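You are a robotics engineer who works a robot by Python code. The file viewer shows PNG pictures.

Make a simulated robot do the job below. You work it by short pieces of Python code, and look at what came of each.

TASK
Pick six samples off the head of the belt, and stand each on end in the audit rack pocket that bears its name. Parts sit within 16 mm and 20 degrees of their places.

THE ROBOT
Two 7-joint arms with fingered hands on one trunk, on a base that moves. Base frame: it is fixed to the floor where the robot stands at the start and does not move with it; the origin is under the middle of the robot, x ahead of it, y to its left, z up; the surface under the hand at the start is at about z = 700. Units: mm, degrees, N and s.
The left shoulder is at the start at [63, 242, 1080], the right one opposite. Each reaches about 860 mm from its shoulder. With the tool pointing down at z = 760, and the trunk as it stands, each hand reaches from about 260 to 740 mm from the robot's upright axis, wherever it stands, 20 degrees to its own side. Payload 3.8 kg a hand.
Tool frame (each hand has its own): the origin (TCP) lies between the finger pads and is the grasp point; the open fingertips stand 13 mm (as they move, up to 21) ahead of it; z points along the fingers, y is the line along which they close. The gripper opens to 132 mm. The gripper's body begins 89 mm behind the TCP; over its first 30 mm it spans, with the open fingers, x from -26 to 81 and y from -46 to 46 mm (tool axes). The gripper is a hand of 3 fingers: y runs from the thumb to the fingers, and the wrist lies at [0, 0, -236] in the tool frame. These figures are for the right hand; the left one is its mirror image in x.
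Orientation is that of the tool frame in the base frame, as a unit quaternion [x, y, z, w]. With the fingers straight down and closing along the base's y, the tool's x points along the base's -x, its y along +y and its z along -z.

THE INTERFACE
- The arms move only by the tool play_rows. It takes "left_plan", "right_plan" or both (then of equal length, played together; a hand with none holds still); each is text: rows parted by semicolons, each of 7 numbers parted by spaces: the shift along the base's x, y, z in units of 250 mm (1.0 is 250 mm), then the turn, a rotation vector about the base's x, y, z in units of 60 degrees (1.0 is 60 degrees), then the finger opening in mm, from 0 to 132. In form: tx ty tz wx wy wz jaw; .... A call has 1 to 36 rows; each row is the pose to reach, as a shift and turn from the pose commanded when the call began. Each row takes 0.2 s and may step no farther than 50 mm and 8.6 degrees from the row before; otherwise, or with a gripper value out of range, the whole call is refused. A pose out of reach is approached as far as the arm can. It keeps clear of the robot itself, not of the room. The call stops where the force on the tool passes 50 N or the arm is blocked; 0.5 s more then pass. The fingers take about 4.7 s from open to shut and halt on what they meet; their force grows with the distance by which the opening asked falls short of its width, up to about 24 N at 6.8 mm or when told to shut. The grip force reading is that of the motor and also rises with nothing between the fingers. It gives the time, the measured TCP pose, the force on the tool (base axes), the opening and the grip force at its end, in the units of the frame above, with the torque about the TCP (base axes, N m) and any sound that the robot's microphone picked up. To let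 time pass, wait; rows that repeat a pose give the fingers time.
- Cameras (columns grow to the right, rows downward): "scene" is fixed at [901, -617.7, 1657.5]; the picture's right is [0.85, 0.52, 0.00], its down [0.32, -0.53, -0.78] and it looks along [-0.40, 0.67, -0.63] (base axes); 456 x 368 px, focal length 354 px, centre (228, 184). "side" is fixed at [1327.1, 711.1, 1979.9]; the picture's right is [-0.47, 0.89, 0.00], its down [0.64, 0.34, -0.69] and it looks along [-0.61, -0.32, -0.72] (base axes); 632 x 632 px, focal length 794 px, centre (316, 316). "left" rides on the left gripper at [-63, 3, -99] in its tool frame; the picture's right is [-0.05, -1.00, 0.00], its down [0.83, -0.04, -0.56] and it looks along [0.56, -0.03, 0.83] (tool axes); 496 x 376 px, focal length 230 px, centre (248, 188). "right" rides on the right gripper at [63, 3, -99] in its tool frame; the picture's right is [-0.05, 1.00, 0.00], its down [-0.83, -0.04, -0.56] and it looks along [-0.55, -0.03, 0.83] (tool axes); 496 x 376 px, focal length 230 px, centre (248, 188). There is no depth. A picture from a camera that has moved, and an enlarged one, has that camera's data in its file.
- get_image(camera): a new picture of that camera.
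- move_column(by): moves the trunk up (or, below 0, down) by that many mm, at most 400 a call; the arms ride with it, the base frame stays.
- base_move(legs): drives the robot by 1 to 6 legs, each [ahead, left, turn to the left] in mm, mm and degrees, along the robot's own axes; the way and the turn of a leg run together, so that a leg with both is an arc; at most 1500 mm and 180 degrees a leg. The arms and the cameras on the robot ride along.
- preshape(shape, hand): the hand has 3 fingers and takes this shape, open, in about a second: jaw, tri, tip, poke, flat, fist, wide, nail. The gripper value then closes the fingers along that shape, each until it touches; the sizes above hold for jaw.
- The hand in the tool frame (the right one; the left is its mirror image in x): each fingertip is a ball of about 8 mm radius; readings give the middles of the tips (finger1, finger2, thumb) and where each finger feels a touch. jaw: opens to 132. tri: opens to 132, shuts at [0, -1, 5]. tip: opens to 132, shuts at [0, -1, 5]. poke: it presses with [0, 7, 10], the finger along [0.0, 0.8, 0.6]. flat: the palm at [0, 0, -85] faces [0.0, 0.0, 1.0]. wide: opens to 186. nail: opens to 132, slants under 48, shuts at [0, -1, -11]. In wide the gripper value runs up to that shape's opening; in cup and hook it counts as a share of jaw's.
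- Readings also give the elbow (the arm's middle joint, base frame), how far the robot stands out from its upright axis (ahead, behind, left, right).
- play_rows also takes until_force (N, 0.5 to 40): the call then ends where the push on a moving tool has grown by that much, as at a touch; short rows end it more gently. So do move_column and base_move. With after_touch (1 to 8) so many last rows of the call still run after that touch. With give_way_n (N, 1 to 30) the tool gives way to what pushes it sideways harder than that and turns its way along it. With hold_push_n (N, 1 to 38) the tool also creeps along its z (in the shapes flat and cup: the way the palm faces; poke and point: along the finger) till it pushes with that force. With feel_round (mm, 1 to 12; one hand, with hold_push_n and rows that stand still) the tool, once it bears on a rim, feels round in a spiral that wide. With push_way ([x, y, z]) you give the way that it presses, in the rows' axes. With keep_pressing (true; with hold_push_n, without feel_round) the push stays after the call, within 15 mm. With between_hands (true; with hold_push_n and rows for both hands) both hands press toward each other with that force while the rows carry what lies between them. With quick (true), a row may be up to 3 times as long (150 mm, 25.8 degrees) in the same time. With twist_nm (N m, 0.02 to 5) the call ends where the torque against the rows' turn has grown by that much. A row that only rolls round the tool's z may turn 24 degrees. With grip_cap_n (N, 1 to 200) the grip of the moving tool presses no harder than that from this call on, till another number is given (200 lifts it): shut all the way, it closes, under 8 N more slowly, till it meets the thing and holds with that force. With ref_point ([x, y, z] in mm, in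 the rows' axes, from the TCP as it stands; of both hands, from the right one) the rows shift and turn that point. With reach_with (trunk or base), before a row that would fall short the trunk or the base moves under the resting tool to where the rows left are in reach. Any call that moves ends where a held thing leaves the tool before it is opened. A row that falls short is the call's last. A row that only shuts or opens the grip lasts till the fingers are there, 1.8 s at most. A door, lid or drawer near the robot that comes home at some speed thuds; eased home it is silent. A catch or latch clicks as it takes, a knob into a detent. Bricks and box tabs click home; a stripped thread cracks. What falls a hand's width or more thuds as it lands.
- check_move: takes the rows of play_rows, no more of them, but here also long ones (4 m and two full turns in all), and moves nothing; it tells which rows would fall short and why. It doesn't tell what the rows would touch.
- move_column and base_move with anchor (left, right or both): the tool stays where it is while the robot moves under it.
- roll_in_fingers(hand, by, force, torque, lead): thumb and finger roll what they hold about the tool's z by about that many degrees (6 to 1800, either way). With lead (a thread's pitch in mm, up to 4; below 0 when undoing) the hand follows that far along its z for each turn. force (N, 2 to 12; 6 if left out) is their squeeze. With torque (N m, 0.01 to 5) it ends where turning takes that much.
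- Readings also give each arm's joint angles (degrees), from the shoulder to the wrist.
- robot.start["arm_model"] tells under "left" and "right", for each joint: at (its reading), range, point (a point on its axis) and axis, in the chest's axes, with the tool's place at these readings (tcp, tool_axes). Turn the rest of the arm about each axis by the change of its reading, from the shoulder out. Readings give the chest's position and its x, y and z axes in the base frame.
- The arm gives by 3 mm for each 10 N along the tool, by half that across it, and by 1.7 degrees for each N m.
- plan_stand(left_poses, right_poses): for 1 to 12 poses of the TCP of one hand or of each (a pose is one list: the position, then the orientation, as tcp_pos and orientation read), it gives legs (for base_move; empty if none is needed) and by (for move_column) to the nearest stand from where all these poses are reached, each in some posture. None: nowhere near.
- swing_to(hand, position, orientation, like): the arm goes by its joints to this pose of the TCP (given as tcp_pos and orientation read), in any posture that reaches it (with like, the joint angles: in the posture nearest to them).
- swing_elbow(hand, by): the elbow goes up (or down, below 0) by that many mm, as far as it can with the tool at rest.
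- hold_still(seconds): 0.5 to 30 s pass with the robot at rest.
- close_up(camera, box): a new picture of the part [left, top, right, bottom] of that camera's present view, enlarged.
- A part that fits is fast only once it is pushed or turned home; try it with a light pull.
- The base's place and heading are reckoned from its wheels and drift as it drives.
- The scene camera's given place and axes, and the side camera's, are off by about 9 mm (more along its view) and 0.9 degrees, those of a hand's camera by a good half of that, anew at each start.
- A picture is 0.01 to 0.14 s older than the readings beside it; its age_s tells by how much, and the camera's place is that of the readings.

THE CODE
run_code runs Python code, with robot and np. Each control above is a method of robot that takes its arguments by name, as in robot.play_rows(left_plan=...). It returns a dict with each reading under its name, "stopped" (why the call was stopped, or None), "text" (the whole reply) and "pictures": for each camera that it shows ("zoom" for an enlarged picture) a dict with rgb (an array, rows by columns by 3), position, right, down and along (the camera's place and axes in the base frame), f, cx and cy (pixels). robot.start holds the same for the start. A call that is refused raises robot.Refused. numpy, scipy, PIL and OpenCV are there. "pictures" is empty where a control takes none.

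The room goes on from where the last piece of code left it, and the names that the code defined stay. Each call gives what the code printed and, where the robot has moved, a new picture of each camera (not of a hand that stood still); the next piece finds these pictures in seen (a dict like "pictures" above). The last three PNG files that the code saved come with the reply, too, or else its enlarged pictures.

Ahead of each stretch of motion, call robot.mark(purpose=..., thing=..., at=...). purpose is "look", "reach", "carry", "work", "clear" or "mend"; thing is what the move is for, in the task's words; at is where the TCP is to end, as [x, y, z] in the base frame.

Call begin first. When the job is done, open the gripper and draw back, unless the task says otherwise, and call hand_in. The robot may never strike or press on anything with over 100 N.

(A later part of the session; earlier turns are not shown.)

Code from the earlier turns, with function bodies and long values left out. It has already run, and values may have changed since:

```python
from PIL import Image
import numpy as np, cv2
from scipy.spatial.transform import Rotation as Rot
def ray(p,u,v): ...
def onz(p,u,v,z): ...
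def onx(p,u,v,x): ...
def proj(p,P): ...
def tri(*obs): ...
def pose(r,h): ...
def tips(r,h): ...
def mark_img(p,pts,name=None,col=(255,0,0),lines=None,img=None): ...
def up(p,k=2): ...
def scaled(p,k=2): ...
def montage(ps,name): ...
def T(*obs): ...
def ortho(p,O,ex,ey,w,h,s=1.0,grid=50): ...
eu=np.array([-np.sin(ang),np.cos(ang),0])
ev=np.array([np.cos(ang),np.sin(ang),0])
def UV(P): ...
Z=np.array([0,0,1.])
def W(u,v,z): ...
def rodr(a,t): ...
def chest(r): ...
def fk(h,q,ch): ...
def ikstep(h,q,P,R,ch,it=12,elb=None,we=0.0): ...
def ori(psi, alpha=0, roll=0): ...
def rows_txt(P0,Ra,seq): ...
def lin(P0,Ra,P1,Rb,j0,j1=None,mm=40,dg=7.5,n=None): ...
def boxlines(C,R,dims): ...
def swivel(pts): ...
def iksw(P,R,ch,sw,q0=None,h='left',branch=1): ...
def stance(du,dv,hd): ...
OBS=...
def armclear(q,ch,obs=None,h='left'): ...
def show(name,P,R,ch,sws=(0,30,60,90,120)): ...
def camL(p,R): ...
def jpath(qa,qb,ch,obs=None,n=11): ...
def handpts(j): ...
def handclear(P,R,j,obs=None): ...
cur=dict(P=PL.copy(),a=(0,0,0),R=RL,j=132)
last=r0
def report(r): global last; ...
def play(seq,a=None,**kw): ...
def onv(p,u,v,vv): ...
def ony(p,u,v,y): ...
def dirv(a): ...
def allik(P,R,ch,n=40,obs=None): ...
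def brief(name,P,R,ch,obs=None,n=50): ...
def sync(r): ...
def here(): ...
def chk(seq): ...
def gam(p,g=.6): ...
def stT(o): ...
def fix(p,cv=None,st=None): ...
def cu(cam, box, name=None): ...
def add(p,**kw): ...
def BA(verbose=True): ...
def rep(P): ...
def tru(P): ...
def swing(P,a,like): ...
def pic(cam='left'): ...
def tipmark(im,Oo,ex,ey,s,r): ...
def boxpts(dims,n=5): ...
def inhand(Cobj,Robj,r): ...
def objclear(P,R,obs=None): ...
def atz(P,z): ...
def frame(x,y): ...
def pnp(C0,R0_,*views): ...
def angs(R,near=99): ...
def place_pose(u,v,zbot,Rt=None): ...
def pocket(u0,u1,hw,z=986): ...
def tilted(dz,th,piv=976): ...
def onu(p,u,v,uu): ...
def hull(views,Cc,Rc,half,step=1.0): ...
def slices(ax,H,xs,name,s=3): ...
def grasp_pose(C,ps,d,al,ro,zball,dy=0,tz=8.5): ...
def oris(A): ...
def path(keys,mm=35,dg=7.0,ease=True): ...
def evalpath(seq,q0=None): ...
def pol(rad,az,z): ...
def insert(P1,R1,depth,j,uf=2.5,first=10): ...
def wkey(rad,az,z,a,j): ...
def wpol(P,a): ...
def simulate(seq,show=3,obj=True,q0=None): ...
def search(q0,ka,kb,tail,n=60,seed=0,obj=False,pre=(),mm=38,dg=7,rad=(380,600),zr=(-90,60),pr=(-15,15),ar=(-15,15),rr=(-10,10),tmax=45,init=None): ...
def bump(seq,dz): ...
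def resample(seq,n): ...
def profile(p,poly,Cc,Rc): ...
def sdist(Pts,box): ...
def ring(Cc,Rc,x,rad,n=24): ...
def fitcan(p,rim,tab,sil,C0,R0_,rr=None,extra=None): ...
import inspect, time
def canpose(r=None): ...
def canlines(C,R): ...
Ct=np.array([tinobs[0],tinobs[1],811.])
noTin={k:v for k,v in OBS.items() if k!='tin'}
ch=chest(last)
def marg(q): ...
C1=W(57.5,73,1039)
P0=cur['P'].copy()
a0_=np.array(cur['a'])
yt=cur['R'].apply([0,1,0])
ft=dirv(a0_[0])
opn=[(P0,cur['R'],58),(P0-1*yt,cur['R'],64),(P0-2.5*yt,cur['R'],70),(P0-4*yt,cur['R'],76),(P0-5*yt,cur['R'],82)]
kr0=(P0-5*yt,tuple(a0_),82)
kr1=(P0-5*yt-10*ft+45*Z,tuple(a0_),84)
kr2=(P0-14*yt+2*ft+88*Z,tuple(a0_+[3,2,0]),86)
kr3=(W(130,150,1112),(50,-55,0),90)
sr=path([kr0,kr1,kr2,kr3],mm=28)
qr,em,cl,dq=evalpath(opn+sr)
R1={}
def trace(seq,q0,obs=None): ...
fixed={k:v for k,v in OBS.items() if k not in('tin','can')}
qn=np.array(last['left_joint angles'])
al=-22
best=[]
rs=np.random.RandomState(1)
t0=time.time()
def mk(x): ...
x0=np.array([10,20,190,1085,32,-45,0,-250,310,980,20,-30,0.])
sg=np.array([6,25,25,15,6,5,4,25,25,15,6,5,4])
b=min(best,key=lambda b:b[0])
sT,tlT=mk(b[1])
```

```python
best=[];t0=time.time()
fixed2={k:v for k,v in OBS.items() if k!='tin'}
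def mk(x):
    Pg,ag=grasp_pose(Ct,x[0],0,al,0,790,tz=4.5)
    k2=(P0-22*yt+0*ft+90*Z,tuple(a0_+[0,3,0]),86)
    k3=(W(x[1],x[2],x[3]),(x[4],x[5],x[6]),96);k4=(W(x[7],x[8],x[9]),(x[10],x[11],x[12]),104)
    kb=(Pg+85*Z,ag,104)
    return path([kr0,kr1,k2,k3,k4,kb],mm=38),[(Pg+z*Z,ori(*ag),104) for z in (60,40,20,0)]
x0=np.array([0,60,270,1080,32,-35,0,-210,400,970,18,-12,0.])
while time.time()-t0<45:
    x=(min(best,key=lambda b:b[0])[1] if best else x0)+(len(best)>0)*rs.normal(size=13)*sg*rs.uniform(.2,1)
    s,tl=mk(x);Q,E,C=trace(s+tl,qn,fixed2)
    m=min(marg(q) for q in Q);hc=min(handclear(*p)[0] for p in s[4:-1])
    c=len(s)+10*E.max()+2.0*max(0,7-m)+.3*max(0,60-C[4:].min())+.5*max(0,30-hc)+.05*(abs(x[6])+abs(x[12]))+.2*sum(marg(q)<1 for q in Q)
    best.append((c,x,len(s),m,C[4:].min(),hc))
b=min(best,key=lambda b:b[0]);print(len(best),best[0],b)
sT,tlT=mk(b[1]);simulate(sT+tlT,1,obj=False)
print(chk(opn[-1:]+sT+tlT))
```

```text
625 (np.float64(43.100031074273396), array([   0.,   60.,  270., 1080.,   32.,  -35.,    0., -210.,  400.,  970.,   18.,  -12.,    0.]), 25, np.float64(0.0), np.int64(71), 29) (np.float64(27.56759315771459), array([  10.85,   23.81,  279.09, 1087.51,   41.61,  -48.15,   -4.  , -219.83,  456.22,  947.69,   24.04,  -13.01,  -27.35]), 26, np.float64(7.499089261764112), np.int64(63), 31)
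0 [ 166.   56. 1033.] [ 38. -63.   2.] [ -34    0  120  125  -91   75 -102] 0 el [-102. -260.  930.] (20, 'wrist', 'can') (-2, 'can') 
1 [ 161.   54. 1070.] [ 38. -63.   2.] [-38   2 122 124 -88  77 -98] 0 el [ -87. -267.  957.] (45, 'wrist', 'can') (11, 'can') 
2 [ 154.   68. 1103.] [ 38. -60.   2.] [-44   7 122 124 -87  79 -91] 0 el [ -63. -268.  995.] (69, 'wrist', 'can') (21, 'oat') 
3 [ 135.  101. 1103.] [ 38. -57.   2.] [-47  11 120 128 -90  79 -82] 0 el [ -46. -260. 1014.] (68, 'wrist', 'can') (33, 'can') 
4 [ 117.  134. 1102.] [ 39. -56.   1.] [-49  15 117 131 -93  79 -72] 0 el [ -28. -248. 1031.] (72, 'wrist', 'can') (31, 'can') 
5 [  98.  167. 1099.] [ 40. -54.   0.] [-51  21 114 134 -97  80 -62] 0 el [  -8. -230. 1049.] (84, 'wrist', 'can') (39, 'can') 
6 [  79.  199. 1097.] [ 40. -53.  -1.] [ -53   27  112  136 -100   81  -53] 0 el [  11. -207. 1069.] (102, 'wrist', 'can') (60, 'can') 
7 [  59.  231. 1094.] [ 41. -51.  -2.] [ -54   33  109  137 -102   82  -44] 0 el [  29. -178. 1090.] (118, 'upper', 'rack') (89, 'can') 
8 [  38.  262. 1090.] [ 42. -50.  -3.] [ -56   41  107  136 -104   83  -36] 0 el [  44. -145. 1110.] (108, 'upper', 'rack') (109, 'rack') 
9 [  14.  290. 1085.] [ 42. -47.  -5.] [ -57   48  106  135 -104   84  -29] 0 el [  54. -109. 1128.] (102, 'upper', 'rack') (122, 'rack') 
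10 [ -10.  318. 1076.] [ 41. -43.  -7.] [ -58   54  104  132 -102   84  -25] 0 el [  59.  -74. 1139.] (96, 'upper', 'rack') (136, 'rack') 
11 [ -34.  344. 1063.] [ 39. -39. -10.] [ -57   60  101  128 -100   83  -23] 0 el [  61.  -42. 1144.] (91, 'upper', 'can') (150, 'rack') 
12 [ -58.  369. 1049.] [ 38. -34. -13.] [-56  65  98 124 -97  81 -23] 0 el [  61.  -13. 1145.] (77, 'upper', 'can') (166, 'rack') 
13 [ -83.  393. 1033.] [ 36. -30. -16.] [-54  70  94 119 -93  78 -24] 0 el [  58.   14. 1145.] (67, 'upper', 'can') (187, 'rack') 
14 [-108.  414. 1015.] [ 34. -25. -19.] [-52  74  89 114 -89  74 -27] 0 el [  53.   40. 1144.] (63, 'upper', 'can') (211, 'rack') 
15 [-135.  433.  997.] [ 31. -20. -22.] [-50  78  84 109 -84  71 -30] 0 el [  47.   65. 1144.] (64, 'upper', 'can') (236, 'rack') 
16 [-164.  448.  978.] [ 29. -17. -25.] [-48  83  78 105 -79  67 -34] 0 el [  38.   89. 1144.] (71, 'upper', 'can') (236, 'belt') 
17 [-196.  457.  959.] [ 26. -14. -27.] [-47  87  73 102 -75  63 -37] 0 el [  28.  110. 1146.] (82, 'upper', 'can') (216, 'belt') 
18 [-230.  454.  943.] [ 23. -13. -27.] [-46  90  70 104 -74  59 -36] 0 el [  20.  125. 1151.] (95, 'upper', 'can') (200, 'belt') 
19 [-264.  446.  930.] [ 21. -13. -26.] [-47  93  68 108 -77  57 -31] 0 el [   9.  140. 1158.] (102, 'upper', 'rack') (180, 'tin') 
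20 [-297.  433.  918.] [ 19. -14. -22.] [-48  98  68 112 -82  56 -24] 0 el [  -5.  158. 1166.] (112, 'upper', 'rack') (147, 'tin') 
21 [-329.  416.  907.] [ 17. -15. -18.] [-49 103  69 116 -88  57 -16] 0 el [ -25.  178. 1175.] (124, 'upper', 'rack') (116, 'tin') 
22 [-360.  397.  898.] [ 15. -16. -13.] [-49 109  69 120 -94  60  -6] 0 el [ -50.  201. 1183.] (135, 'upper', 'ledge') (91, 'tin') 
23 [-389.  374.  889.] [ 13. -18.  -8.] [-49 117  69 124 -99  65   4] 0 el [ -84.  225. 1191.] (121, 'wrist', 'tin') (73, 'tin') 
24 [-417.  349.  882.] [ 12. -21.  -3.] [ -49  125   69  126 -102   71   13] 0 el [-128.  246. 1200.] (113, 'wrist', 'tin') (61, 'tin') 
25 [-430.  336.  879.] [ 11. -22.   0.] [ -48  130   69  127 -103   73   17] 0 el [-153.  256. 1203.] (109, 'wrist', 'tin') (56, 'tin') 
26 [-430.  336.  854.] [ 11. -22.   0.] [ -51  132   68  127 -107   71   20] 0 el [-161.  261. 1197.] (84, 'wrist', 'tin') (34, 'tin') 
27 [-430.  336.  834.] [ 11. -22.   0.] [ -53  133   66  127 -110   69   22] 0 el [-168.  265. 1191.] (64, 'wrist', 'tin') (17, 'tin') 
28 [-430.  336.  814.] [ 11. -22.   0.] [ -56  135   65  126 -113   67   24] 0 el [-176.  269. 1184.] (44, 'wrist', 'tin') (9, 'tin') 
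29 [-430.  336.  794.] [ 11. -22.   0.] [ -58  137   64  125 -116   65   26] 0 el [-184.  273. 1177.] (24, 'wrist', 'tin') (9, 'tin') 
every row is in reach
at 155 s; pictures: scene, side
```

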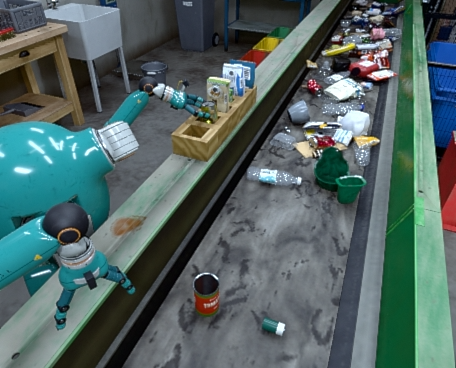

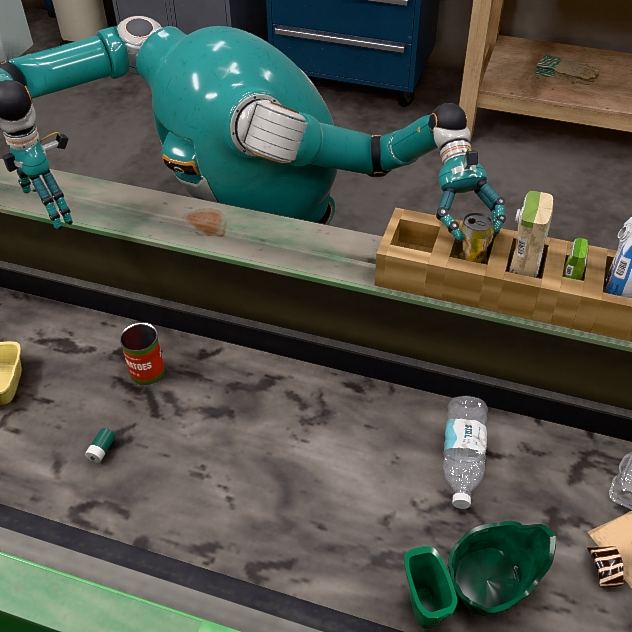

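```python
best=[];t0=time.time();sg2=sg*np.array([1,1,1,1,1,1,0,1,1,1,1,1,0])
x0=np.array([8,30,290,1075,34,-40,0,-220,420,950,20,-14,0.])
while time.time()-t0<25:
    x=(min(best,key=lambda b:b[0])[1] if best else x0)+(len(best)>0)*rs.normal(size=13)*sg2*rs.uniform(.2,1)
    s,tl=mk(x);Q,E,C=trace(s+tl,qn,fixed2)
    m=min(marg(q) for q in Q);hc=min(handclear(*p)[0] for p in s[4:-1])
    c=len(s)+10*E.max()+2.0*max(0,4-m)+.3*max(0,60-C[4:].min())+.5*max(0,30-hc)+.4*sum(marg(q)<1 for q in Q)
    best.append((c,x,len(s),m,C[4:].min(),hc))
b=min(best,key=lambda b:b[0]);print(len(best),best[0],b)
sT2,tlT2=mk(b[1]);xT=b[1];simulate(sT2+tlT2,2,obj=False)
print(chk(opn[-1:]+sT2+tlT2))
qg=trace(sT2+tlT2,qn)[0][-1]
def mkc(x,Pg,ag,Pp,ap,j=56):
    ks=[(Pg+60*Z,ag,j),(W(*x[0:3]),(x[3],x[4],0),j),(W(*x[5:8]),(x[8],x[9],0),j),(Pp+88*Z+50*ev-25*eu,(ap[0],ap[1],0),j),(Pp+75*Z,ap,j)]
    return [(Pg+z*Z,ori(*ag),j) for z in(20,40,60)],path(ks,mm=38),[(Pp+z*Z,ori(*ap),j) for z in (50,25,0)]
Pg,ag=grasp_pose(Ct,xT[0],0,al,0,790,tz=4.5);Pp,ap=grasp_pose(C1,48,0,al,0,1018,tz=4.5)
y0=np.array([-260,410,960,22,-22,-40,300,1085,40,-22.])
u_,s_,d_=mkc(y0,Pg,ag,Pp,ap);simulate(u_+s_+d_,2,obj=False,q0=qg)
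```

```text
367 (np.float64(38.700037410175966), array([   8.,   30.,  290., 1075.,   34.,  -40.,    0., -220.,  420.,  950.,   20.,  -14.,    0.]), 25, np.float64(0.0), np.int64(71), 29) (np.float64(24.000021568908405), array([   9.31,   79.13,  243.56, 1093.13,   31.  ,  -57.23,    0.  , -135.96,  324.6 ,  941.7 ,   25.63,  -20.08,    0.  ]), 24, np.float64(4.663752460526098), np.int64(60), 31)
0 [ 166.   56. 1033.] [ 38. -63.   2.] [ -34    0  120  125  -91   75 -102] 0 el [-102. -260.  930.] (20, 'wrist', 'can') (-2, 'can') 
2 [ 154.   68. 1104.] [ 38. -60.   2.] [-44   7 122 124 -87  79 -91] 0 el [ -63. -268.  996.] (69, 'wrist', 'can') (21, 'oat') 
4 [ 126.  138. 1102.] [ 36. -59.   1.] [-46  15 117 129 -93  77 -78] 0 el [ -28. -242. 1013.] (64, 'wrist', 'can') (31, 'can') 
6 [  99.  209. 1097.] [ 33. -58.   0.] [-46  25 111 131 -99  76 -68] 0 el [   7. -202. 1029.] (84, 'wrist', 'can') (61, 'can') 
8 [  55.  266. 1081.] [ 30. -54.   0.] [ -47   35  105  134 -104   77  -57] 0 el [  36. -156. 1054.] (90, 'upper', 'rack') (109, 'can') 
10 [   0.  293. 1037.] [ 29. -41.   0.] [ -51   47   98  134 -102   83  -45] 0 el [  56. -105. 1094.] (78, 'upper', 'rack') (104, 'rack') 
12 [-56. 310. 990.] [ 28. -29.   0.] [-53  59  91 133 -98  87 -35] 0 el [  64.  -42. 1122.] (74, 'upper', 'rack') (106, 'rack') 
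14 [-119.  322.  949.] [ 26. -21.  -0.] [-53  71  84 132 -96  86 -25] 0 el [  57.   23. 1139.] (60, 'upper', 'can') (134, 'ledge') 
16 [-189.  332.  924.] [ 24. -20.   0.] [-52  83  79 135 -99  83 -12] 0 el [  38.   85. 1153.] (77, 'upper', 'can') (138, 'ledge') 
18 [-262.  338.  903.] [ 20. -20.   0.] [ -52   97   74  135 -102   79   -1] 0 el [  -2.  151. 1170.] (115, 'upper', 'rack') (106, 'tin') 
20 [-336.  340.  888.] [ 15. -21.   0.] [ -52  112   72  133 -103   76    8] 0 el [ -60.  209. 1186.] (129, 'wrist', 'tin') (63, 'tin') 
22 [-411.  337.  880.] [ 11. -22.   0.] [ -52  126   73  129 -104   74   14] 0 el [-130.  249. 1196.] (110, 'wrist', 'tin') (55, 'tin') 
24 [-430.  336.  854.] [  9. -22.   0.] [ -54  131   71  127 -108   71   18] 0 el [-156.  261. 1191.] (84, 'wrist', 'tin') (34, 'tin') 
26 [-430.  336.  814.] [  9. -22.   0.] [ -59  134   68  126 -114   67   22] 0 el [-170.  269. 1178.] (44, 'wrist', 'tin') (9, 'tin') 
27 [-430.  336.  794.] [  9. -22.   0.] [ -61  136   67  125 -117   66   24] 0 el [-177.  273. 1170.] (24, 'wrist', 'tin') (9, 'tin') 
every row is in reach
0 [-430.  336.  814.] [  9. -22.   0.] [ -59  134   68  126 -114   67   22] 0 el [-170.  269. 1178.] (44, 'wrist', 'tin') (-11, 'tin') 
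2 [-430.  336.  854.] [  9. -22.   0.] [ -54  131   71  127 -108   71   18] 0 el [-156.  261. 1191.] (84, 'wrist', 'tin') (25, 'tin') 
4 [-389.  365.  880.] [ 12. -22.  -0.] [ -52  123   71  126 -104   73    9] 0 el [-112.  241. 1193.] (110, 'wrist', 'tin') (56, 'tin') 
6 [-330.  393.  917.] [ 17. -22.   0.] [ -49  112   73  123 -100   77   -1] 0 el [ -63.  210. 1188.] (135, 'upper', 'ledge') (105, 'tin') 
8 [-267.  409.  956.] [ 21. -22.   0.] [-46 103  77 120 -96  84 -10] 0 el [ -24.  177. 1177.] (126, 'upper', 'rack') (172, 'tin') 
10 [-202.  406.  995.] [ 26. -22.   0.] [-43  94  82 118 -95  93 -16] 0 el [   6.  144. 1162.] (106, 'upper', 'rack') (236, 'ledge') 
12 [-141.  382. 1031.] [ 31. -22.   0.] [-42  86  89 117 -93 102 -21] 0 el [  29.  108. 1144.] (80, 'upper', 'can') (221, 'rack') 
14 [ -83.  345. 1063.] [ 36. -22.   0.] [-41  79  97 117 -92 111 -25] 0 el [  46.   73. 1128.] (54, 'upper', 'can') (182, 'rack') 
16 [ -35.  292. 1087.] [ 41. -22.   0.] [-48  70 109 118 -88 115 -28] 0 el [  59.   19. 1132.] (56, 'upper', 'can') (141, 'rack') 
18 [  -5.  225. 1101.] [ 45. -22.   0.] [-55  58 117 122 -82 115 -30] 0 el [  61.  -55. 1141.] (91, 'upper', 'rack') (107, 'rack') 
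20 [  20.  154. 1109.] [ 48. -22.   0.] [-59  45 123 125 -76 115 -36] 0 el [  46. -131. 1138.] (116, 'upper', 'rack') (101, 'can') 
22 [  51.   86. 1103.] [ 48. -22.   0.] [-59  31 124 125 -75 115 -49] 0 el [  17. -199. 1117.] (127, 'wrist', 'can') (60, 'can') 
24 [  59.   70. 1072.] [ 48. -22.   0.] [-55  26 121 128 -78 114 -53] 0 el [   6. -216. 1086.] (100, 'wrist', 'can') (34, 'can') 
26 [  59.   70. 1022.] [ 48. -22.   0.] [-49  22 116 133 -85 113 -54] 0 el [  -3. -222. 1043.] (69, 'wrist', 'can') (17, 'rack')
at 155 s; pictures: scene, side
```

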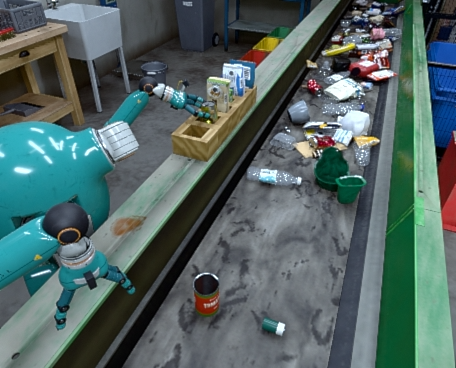

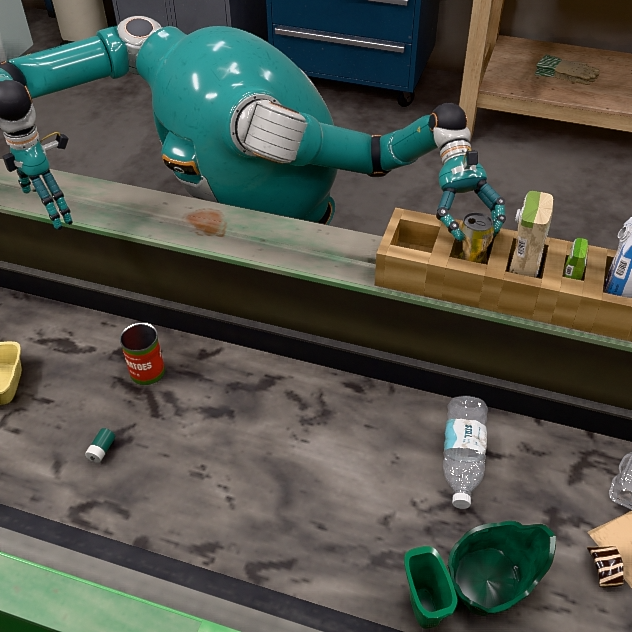

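```python
al=-26
sT2,tlT2=mk(xT);Q,E,C=trace(sT2+tlT2,qn,fixed2);print(Q[-1].round(),E.max(),min(marg(q) for q in Q),C[4:].min())
Pg,ag=grasp_pose(Ct,xT[0],0,al,0,790,tz=4.5)
t=chk(opn[-1:]+sT2+tlT2);print(t)
if 'every row' in t and C[4:].min()>50:
    robot.mark(purpose='clear',thing='lemon can',at=[float(x) for x in sT2[2][0]])
    r=play(opn+[opn[-1]])
    if r['left_finger_gap']>78:
        robot.mark(purpose='reach',thing='tomato tin',at=[float(x) for x in Pg])
        t=chk(sT2+tlT2);print(t)
        if 'every row' in t:
            r=play(sT2,ag)
            ps=cu('side',[415,180,525,290]);pc=cu('scene',[172,80,247,155]);pl=pic()
            montage([ps,scaled(pc,2)],'m1')
            Rz_=Rot.from_euler('y',-90,degrees=True)
            Image.fromarray(mark_img(fix(scaled(pl,3)),[Ct],lines=ring(Ct,Rz_,0,37)+ring(Ct,Rz_,-110,37))).save('m2.png')
```

```text
[ -62.  137.   66.  127. -123.   68.   29.] 2.1570544863432537e-06 4.148072491957642 60
every row is in reach
stopped: None | t 157.0
 tcp [ 173.   434.3 1014.9] uv [ 167.25   63.34 1014.9 ] ang [ 37.82 -62.67   2.05] gap 80.6 grip 0.0 F [0.3, -0.1, 0.2] T [0.0, -0.03, 0.01]
 q [ -31.5   -1.1  118.   125.6  -93.6   73.7 -102.6] elbow [-103.91 -252.97  919.  ] sw 137 (10, 'wrist', 'can') chest [  41.9 -218.5 1092.4] [8.3, -203.6, -23.9]
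  left joints allow a turn about the tool's z of [70.0, -280.0]
  stops so far 2
  []
every row is in reach
stopped: None | t 162.2
 tcp [ 536.6 -112.7  877.9] uv [-429.9  336.9  877.9] ang [  9.43 -25.74   0.08] gap 103.4 grip 0.1 F [-0.7, -0.5, 0.5] T [-0.05, -0.02, 0.0]
 q [ -46.6  131.2   67.1  129.8 -107.5   73.7   20.1] elbow [-156.6   258.08 1204.7 ] sw 65 (106, 'wrist', 'tin') chest [  42.  -218.6 1091.5] [8.3, -203.6, -23.9]
  left joints allow a turn about the tool's z of [190.0, -150.0]
  stops so far 2
  []
at 162 s; pictures: scene, left, side, m1.png, m2.png
```

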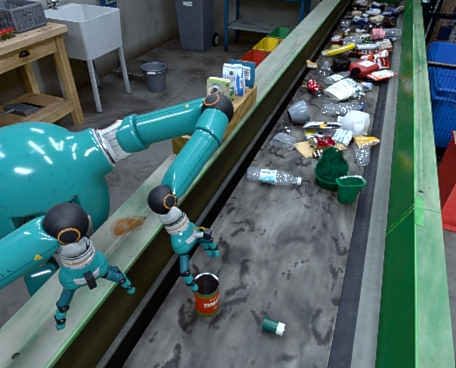

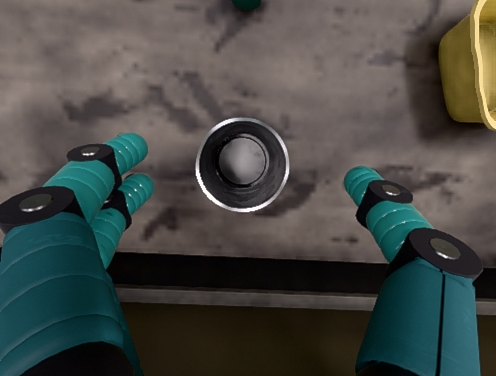

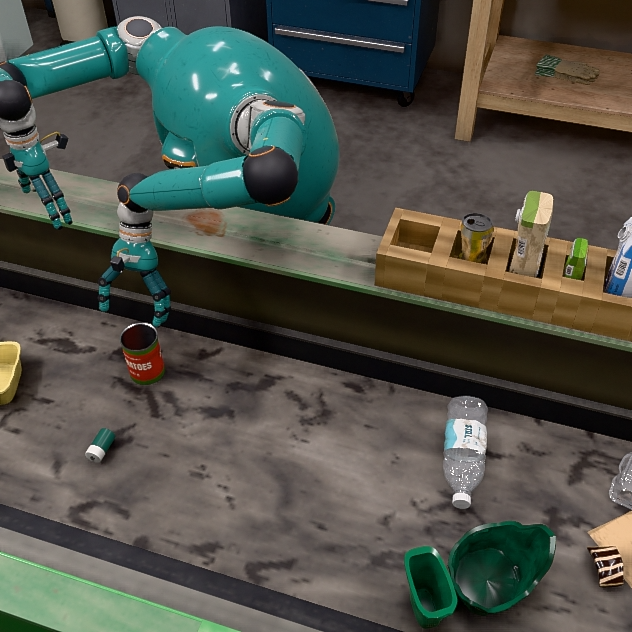

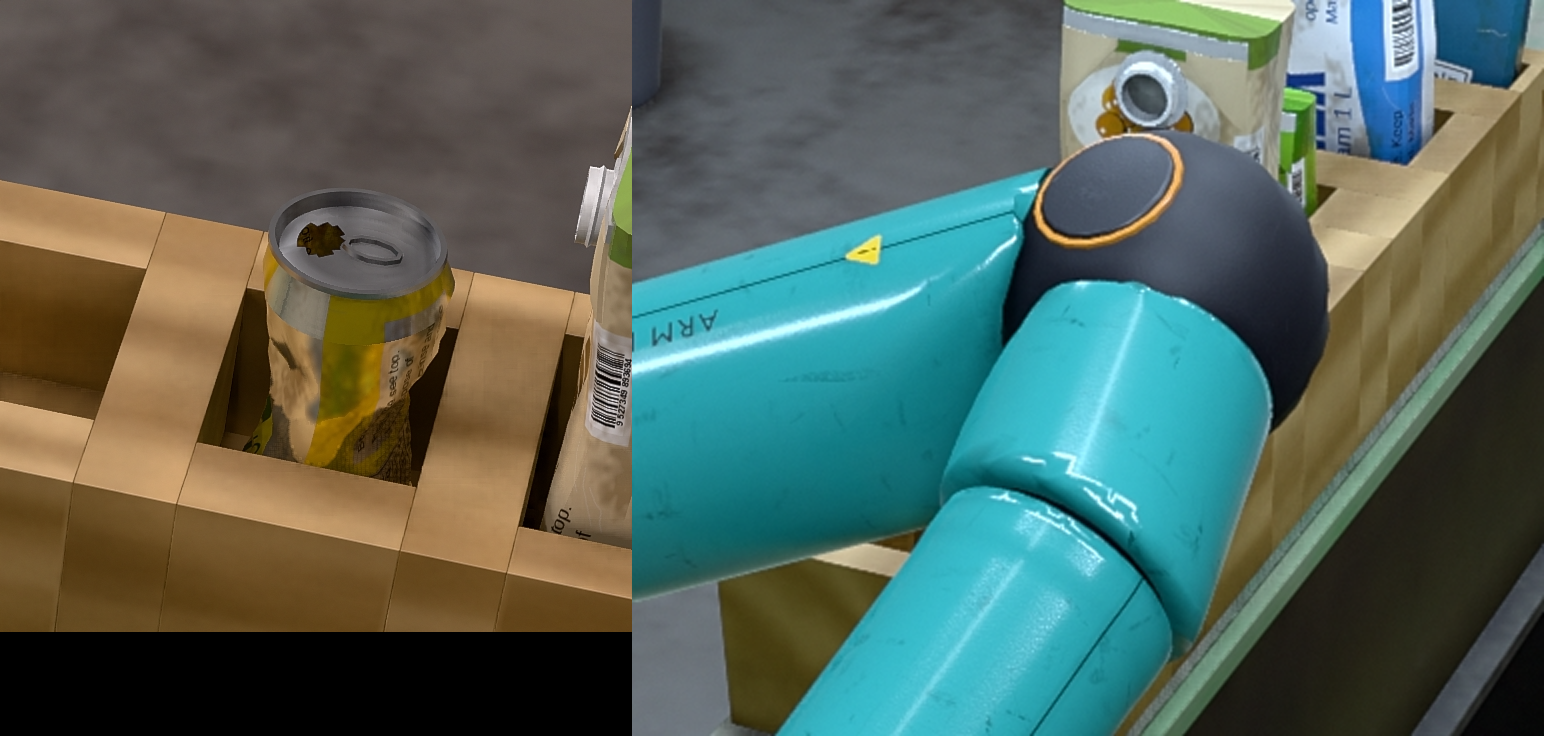

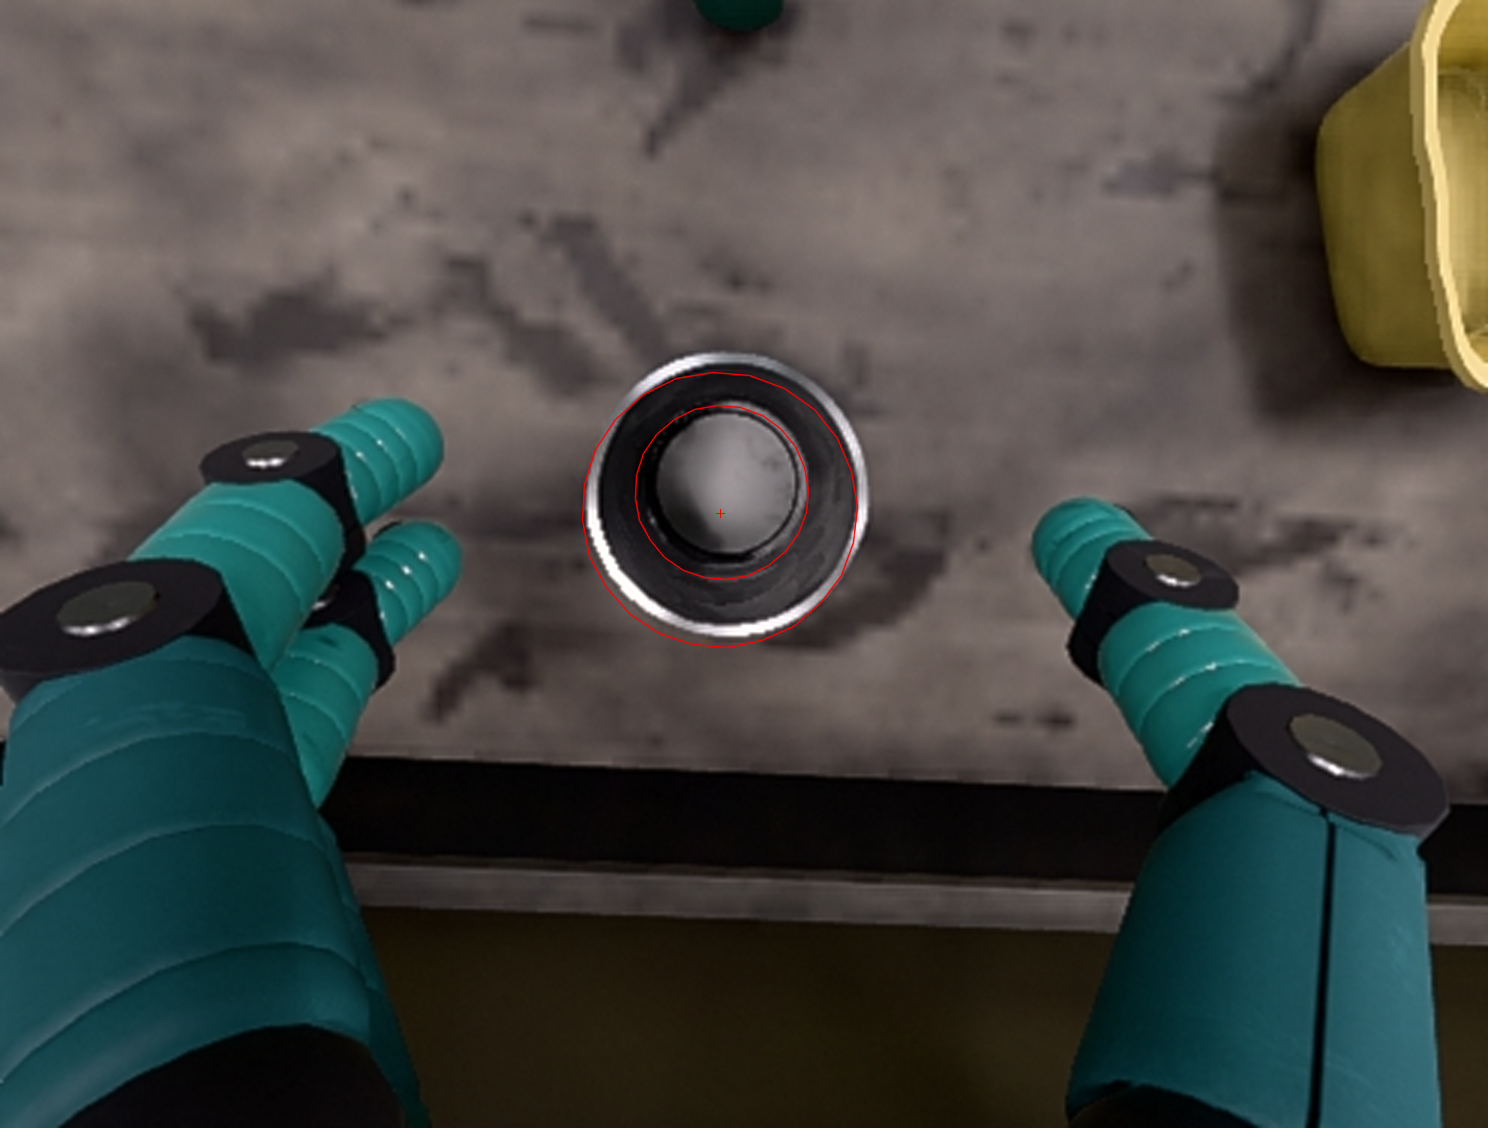

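```python
q_=fix(scaled(pl,3));Ct2=onz(q_,727,497,811);print(Ct2,np.linalg.norm(onz(q_,870,497,811)-onz(q_,585,497,811)))
Pg,ag=grasp_pose(Ct2,xT[0],0,al,0,788,tz=4.5)
sd=path([here(),(Pg+45*Z,ag,100),(Pg,ag,92)],mm=22)
t=chk(sd);print(t,len(sd),UV(Pg))
if 'every row' in t:
    robot.mark(purpose='reach',thing='tomato tin',at=[float(x) for x in Pg])
    r=play(sd,ag)
    pl=pic();Image.fromarray(mark_img(fix(scaled(pl,2)),[Ct2],lines=ring(Ct2,Rz_,0,38)).save if False else mark_img(fix(scaled(pl,2)),[Ct2],lines=ring(Ct2,Rz_,0,38))).save('m2.png')
    montage([cu('side',[90,280,200,390]),scaled(cu('scene',[170,245,245,320]),2)],'m1')
```

```text
[ 543.76 -116.34  811.  ] 76.31542980064145
every row is in reach 5 [-431.53  340.15  792.04]
stopped: None | t 163.8
 tcp [ 540.8 -112.4  791.7] uv [-430.26  341.09  791.7 ] ang [  9.43 -25.63   0.09] gap 91.3 grip 0.0 F [-0.2, -0.3, -0.2] T [-0.02, 0.02, 0.01]
 q [ -55.   139.1   58.1  126.1 -121.2   63.9   30.6] elbow [-195.87  275.25 1183.1 ] sw 57 (19, 'wrist', 'tin') chest [  42.  -218.7 1092.8] [8.3, -203.6, -23.9]
  left joints allow a turn about the tool's z of [210.0, -140.0]
  stops so far 2
  []
at 164 s; pictures: scene, left, side, m2.png, m1.png
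```

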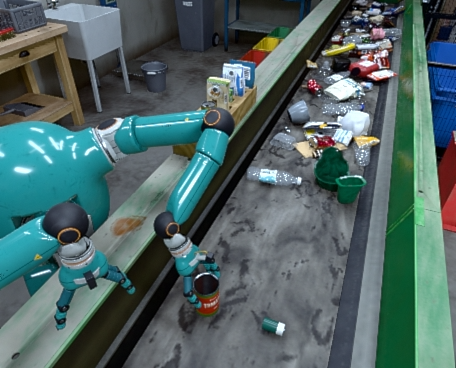

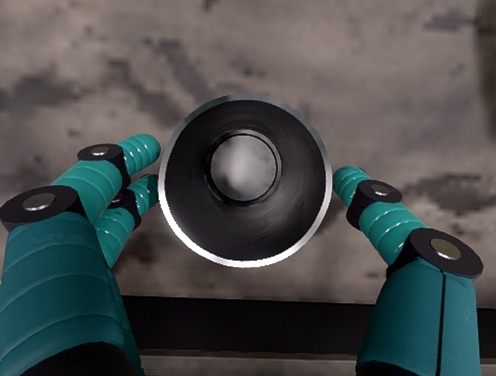

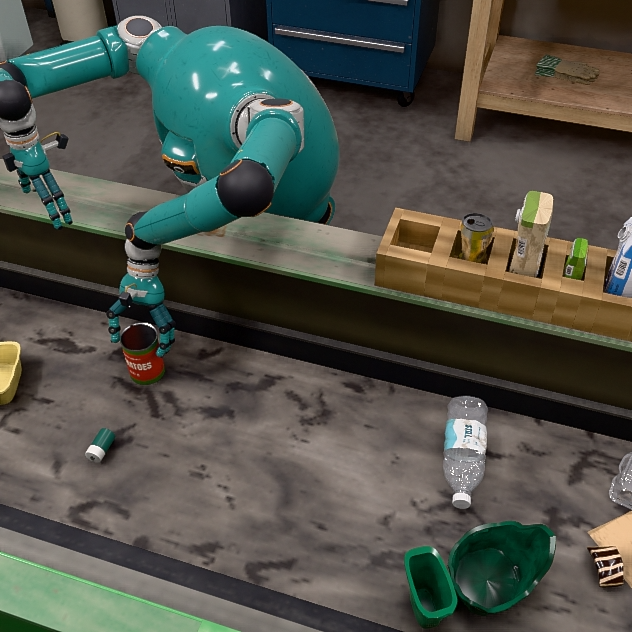

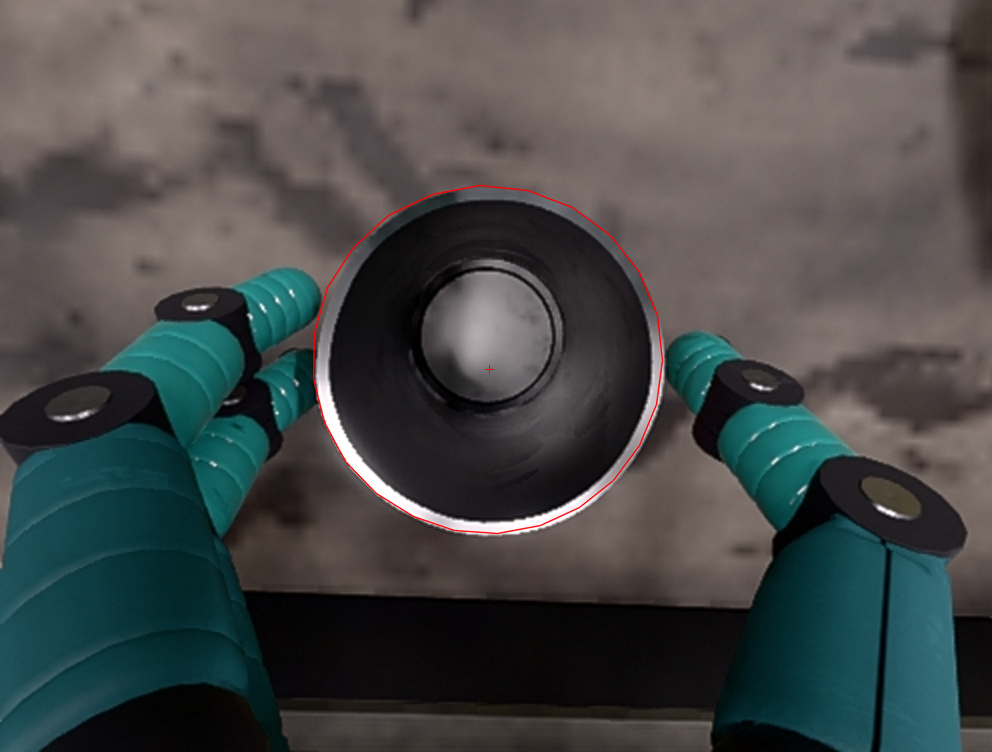

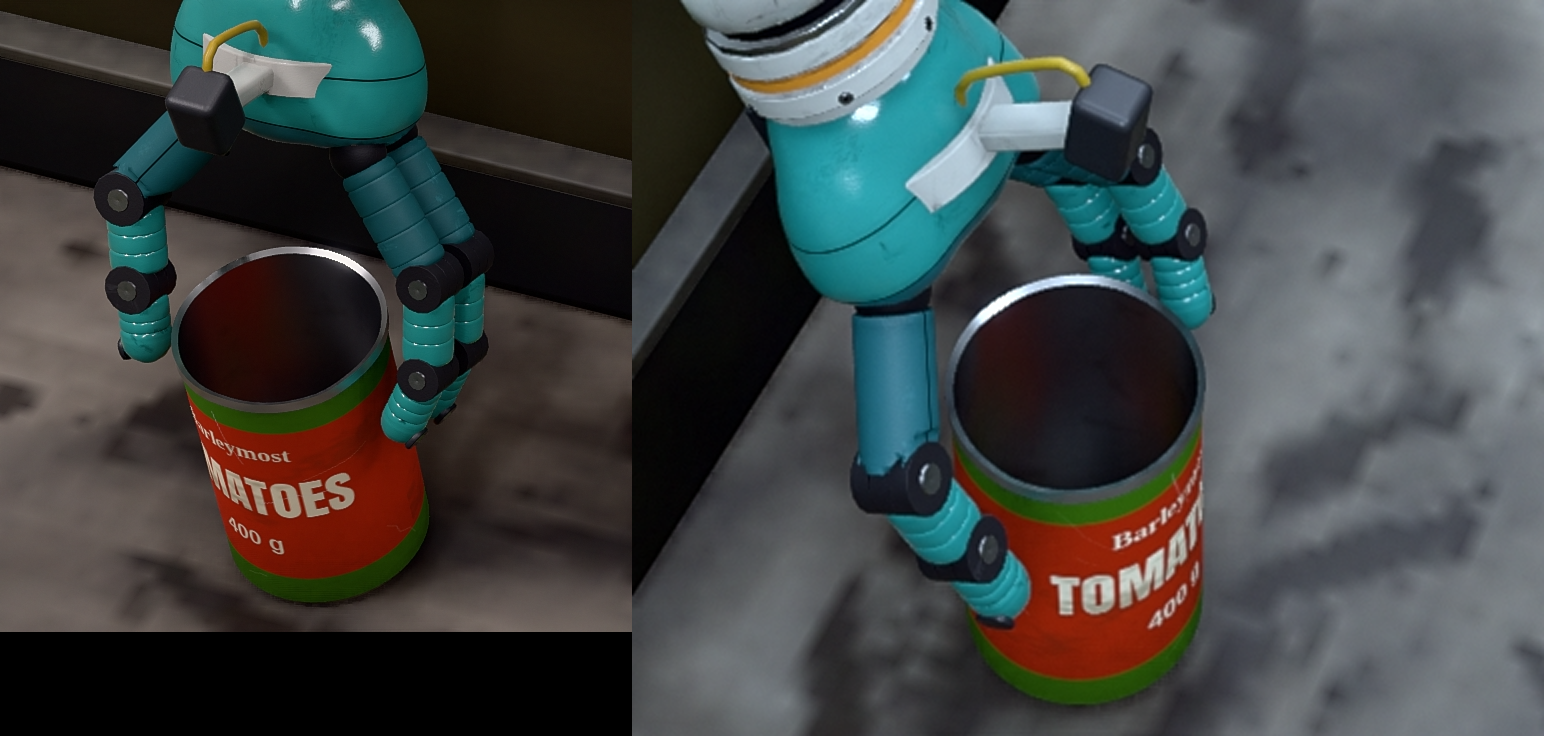

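```python
r=play([(cur['P'],cur['R'],56)]*2,grip_cap_n=9)
print(r['left_fingertips'])
pl=pic();plg=pl
Image.fromarray(mark_img(fix(scaled(pl,2)),[Ct2,Ct2-108*Z],lines=ring(Ct2,Rz_,0,38))).save('m2.png')
montage([cu('side',[90,280,200,390]),scaled(cu('scene',[170,245,245,320]),2)],'m1')
```

```text
stopped: None | t 165.1
 tcp [ 541.  -112.5  791.9] uv [-430.39  341.27  791.9 ] ang [  9.41 -25.62  -0.02] gap 67.3 grip 9.2 F [0.6, -0.4, -0.3] T [0.01, 0.03, 0.0]
 q [ -55.   139.    58.1  126.1 -121.2   63.9   30.6] elbow [-195.87  275.25 1183.1 ] sw 57 (19, 'wrist', 'tin') chest [  42.1 -218.7 1092.8] [8.3, -203.6, -23.9]
  left_mean force [0.2, 0.25, 0.18]
  left_touch [[-10.2, 31.7, 4.2], [10.4, 34.3, 5.6], [0.6, -40.1, 1.6]]
  right_mean force [0.05, -0.03, 0.01]
  left joints allow a turn about the tool's z of [210.0, -140.0]
  stops so far 2
  []
[[-12.5, 37.6, 5.3], [12.2, 40.7, 4.6], [-0.1, -46.0, 4.4]]
at 165 s; pictures: scene, left, side, m2.png, m1.png
```

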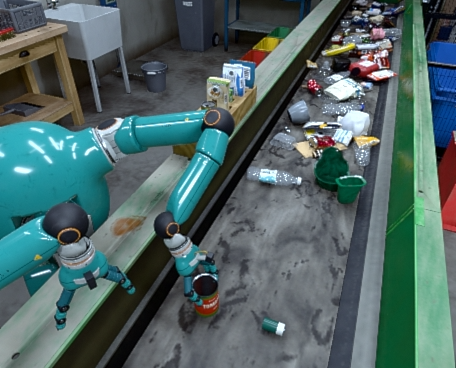

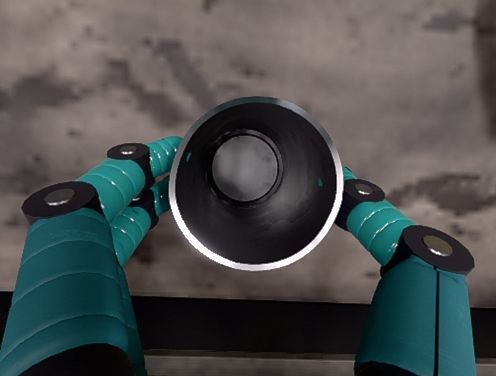

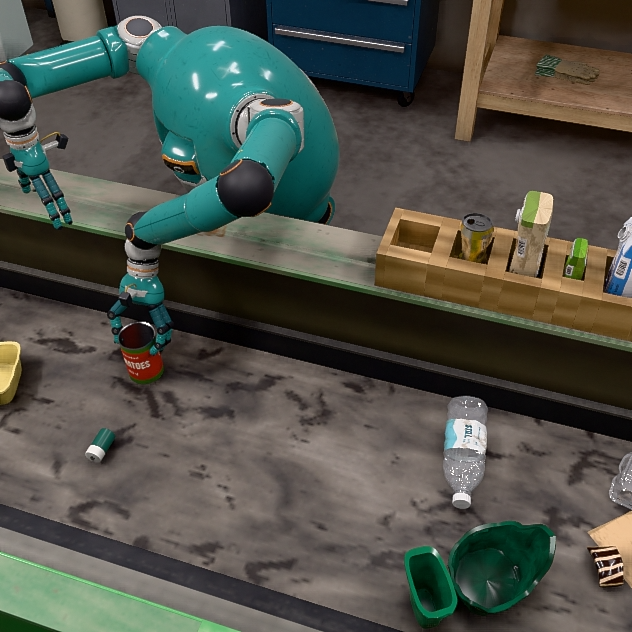

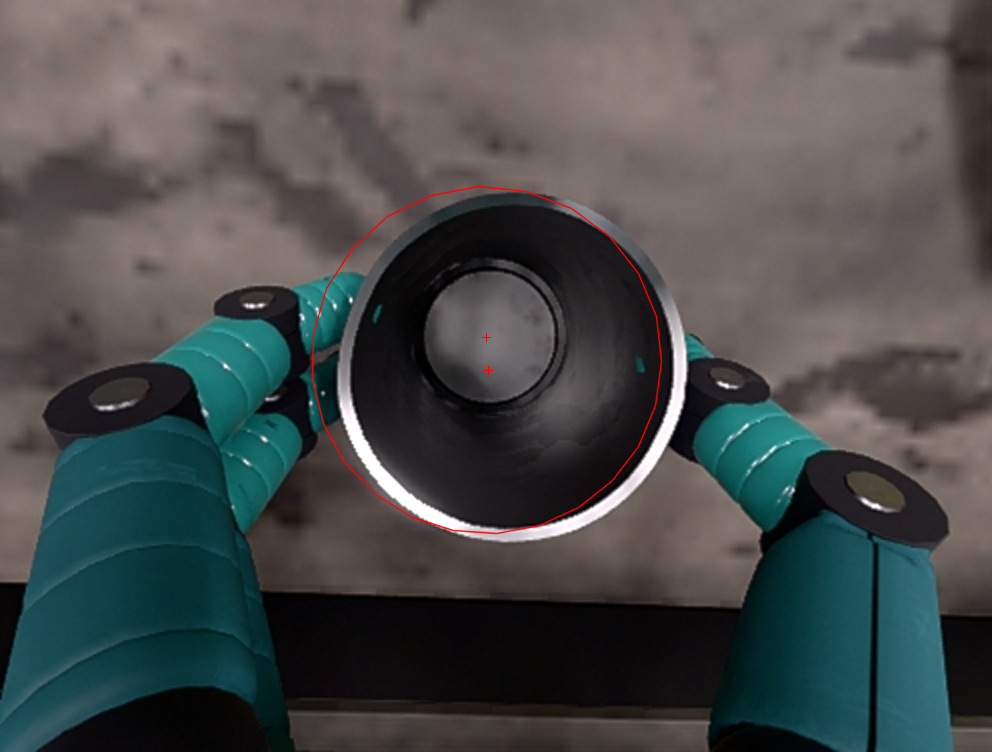

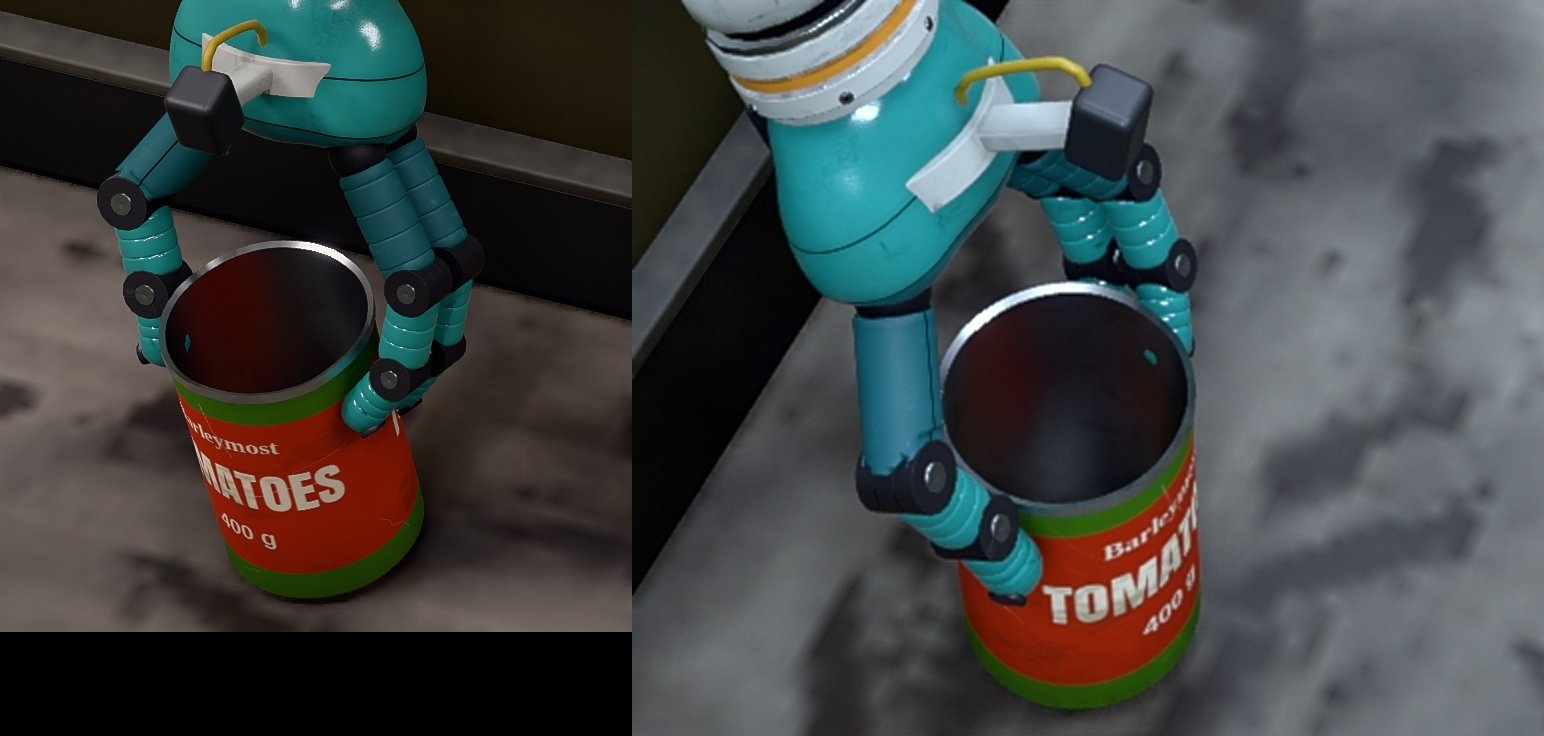

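```python
Pp,ap=grasp_pose(C1,45,0,al,0,1018,tz=4.5)
robot.mark(purpose='carry',thing='tomato tin',at=[float(x) for x in Pp])
Pq=cur['P'].copy();sl_=[(Pq+z*Z+(z/70)**2*(10*eu+6*ev),cur['R'],54) for z in (6,18,36,56,70)]
t=chk(sl_);print(t)
if 'every row' in t:
    r=play(sl_);print(r['left_fingertips'])
    pl=cu('left',[140,85,380,285]);pl3=scaled(pl,3)
    Image.fromarray(gam(pl3['rgb'],.6) if False else (255*(pl3['rgb']/255)**.6).astype(np.uint8)).save('m2.png')
    ps=cu('side',[85,260,195,370]);pc=scaled(cu('scene',[170,232,245,307]),2)
    montage([ps,pc],'m1')
```

```text
every row is in reach
stopped: None | t 166.6
 tcp [ 544.7 -103.   859.8] uv [-421.58  346.42  859.8 ] ang [  9.41 -25.62  -0.02] gap 67.2 grip 9.1 F [-0.7, -0.4, -0.3] T [0.0, 0.04, 0.0]
 q [ -46.9  130.6   62.6  129.2 -110.6   70.    20. ] elbow [-154.87  256.13 1203.6 ] sw 63 (88, 'wrist', 'tin') chest [  42.1 -218.6 1092.9] [8.3, -203.6, -23.9]
  left_touch [[-10.0, 32.2, 4.4], [9.6, 34.1, 6.3], [0.2, -39.4, 2.1]]
  left joints allow a turn about the tool's z of [200.0, -150.0]
  stops so far 2
  []
[[-12.5, 37.6, 5.3], [12.2, 40.7, 4.6], [-0.1, -46.0, 4.4]]
at 167 s; pictures: scene, left, side, m2.png, m1.png
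```

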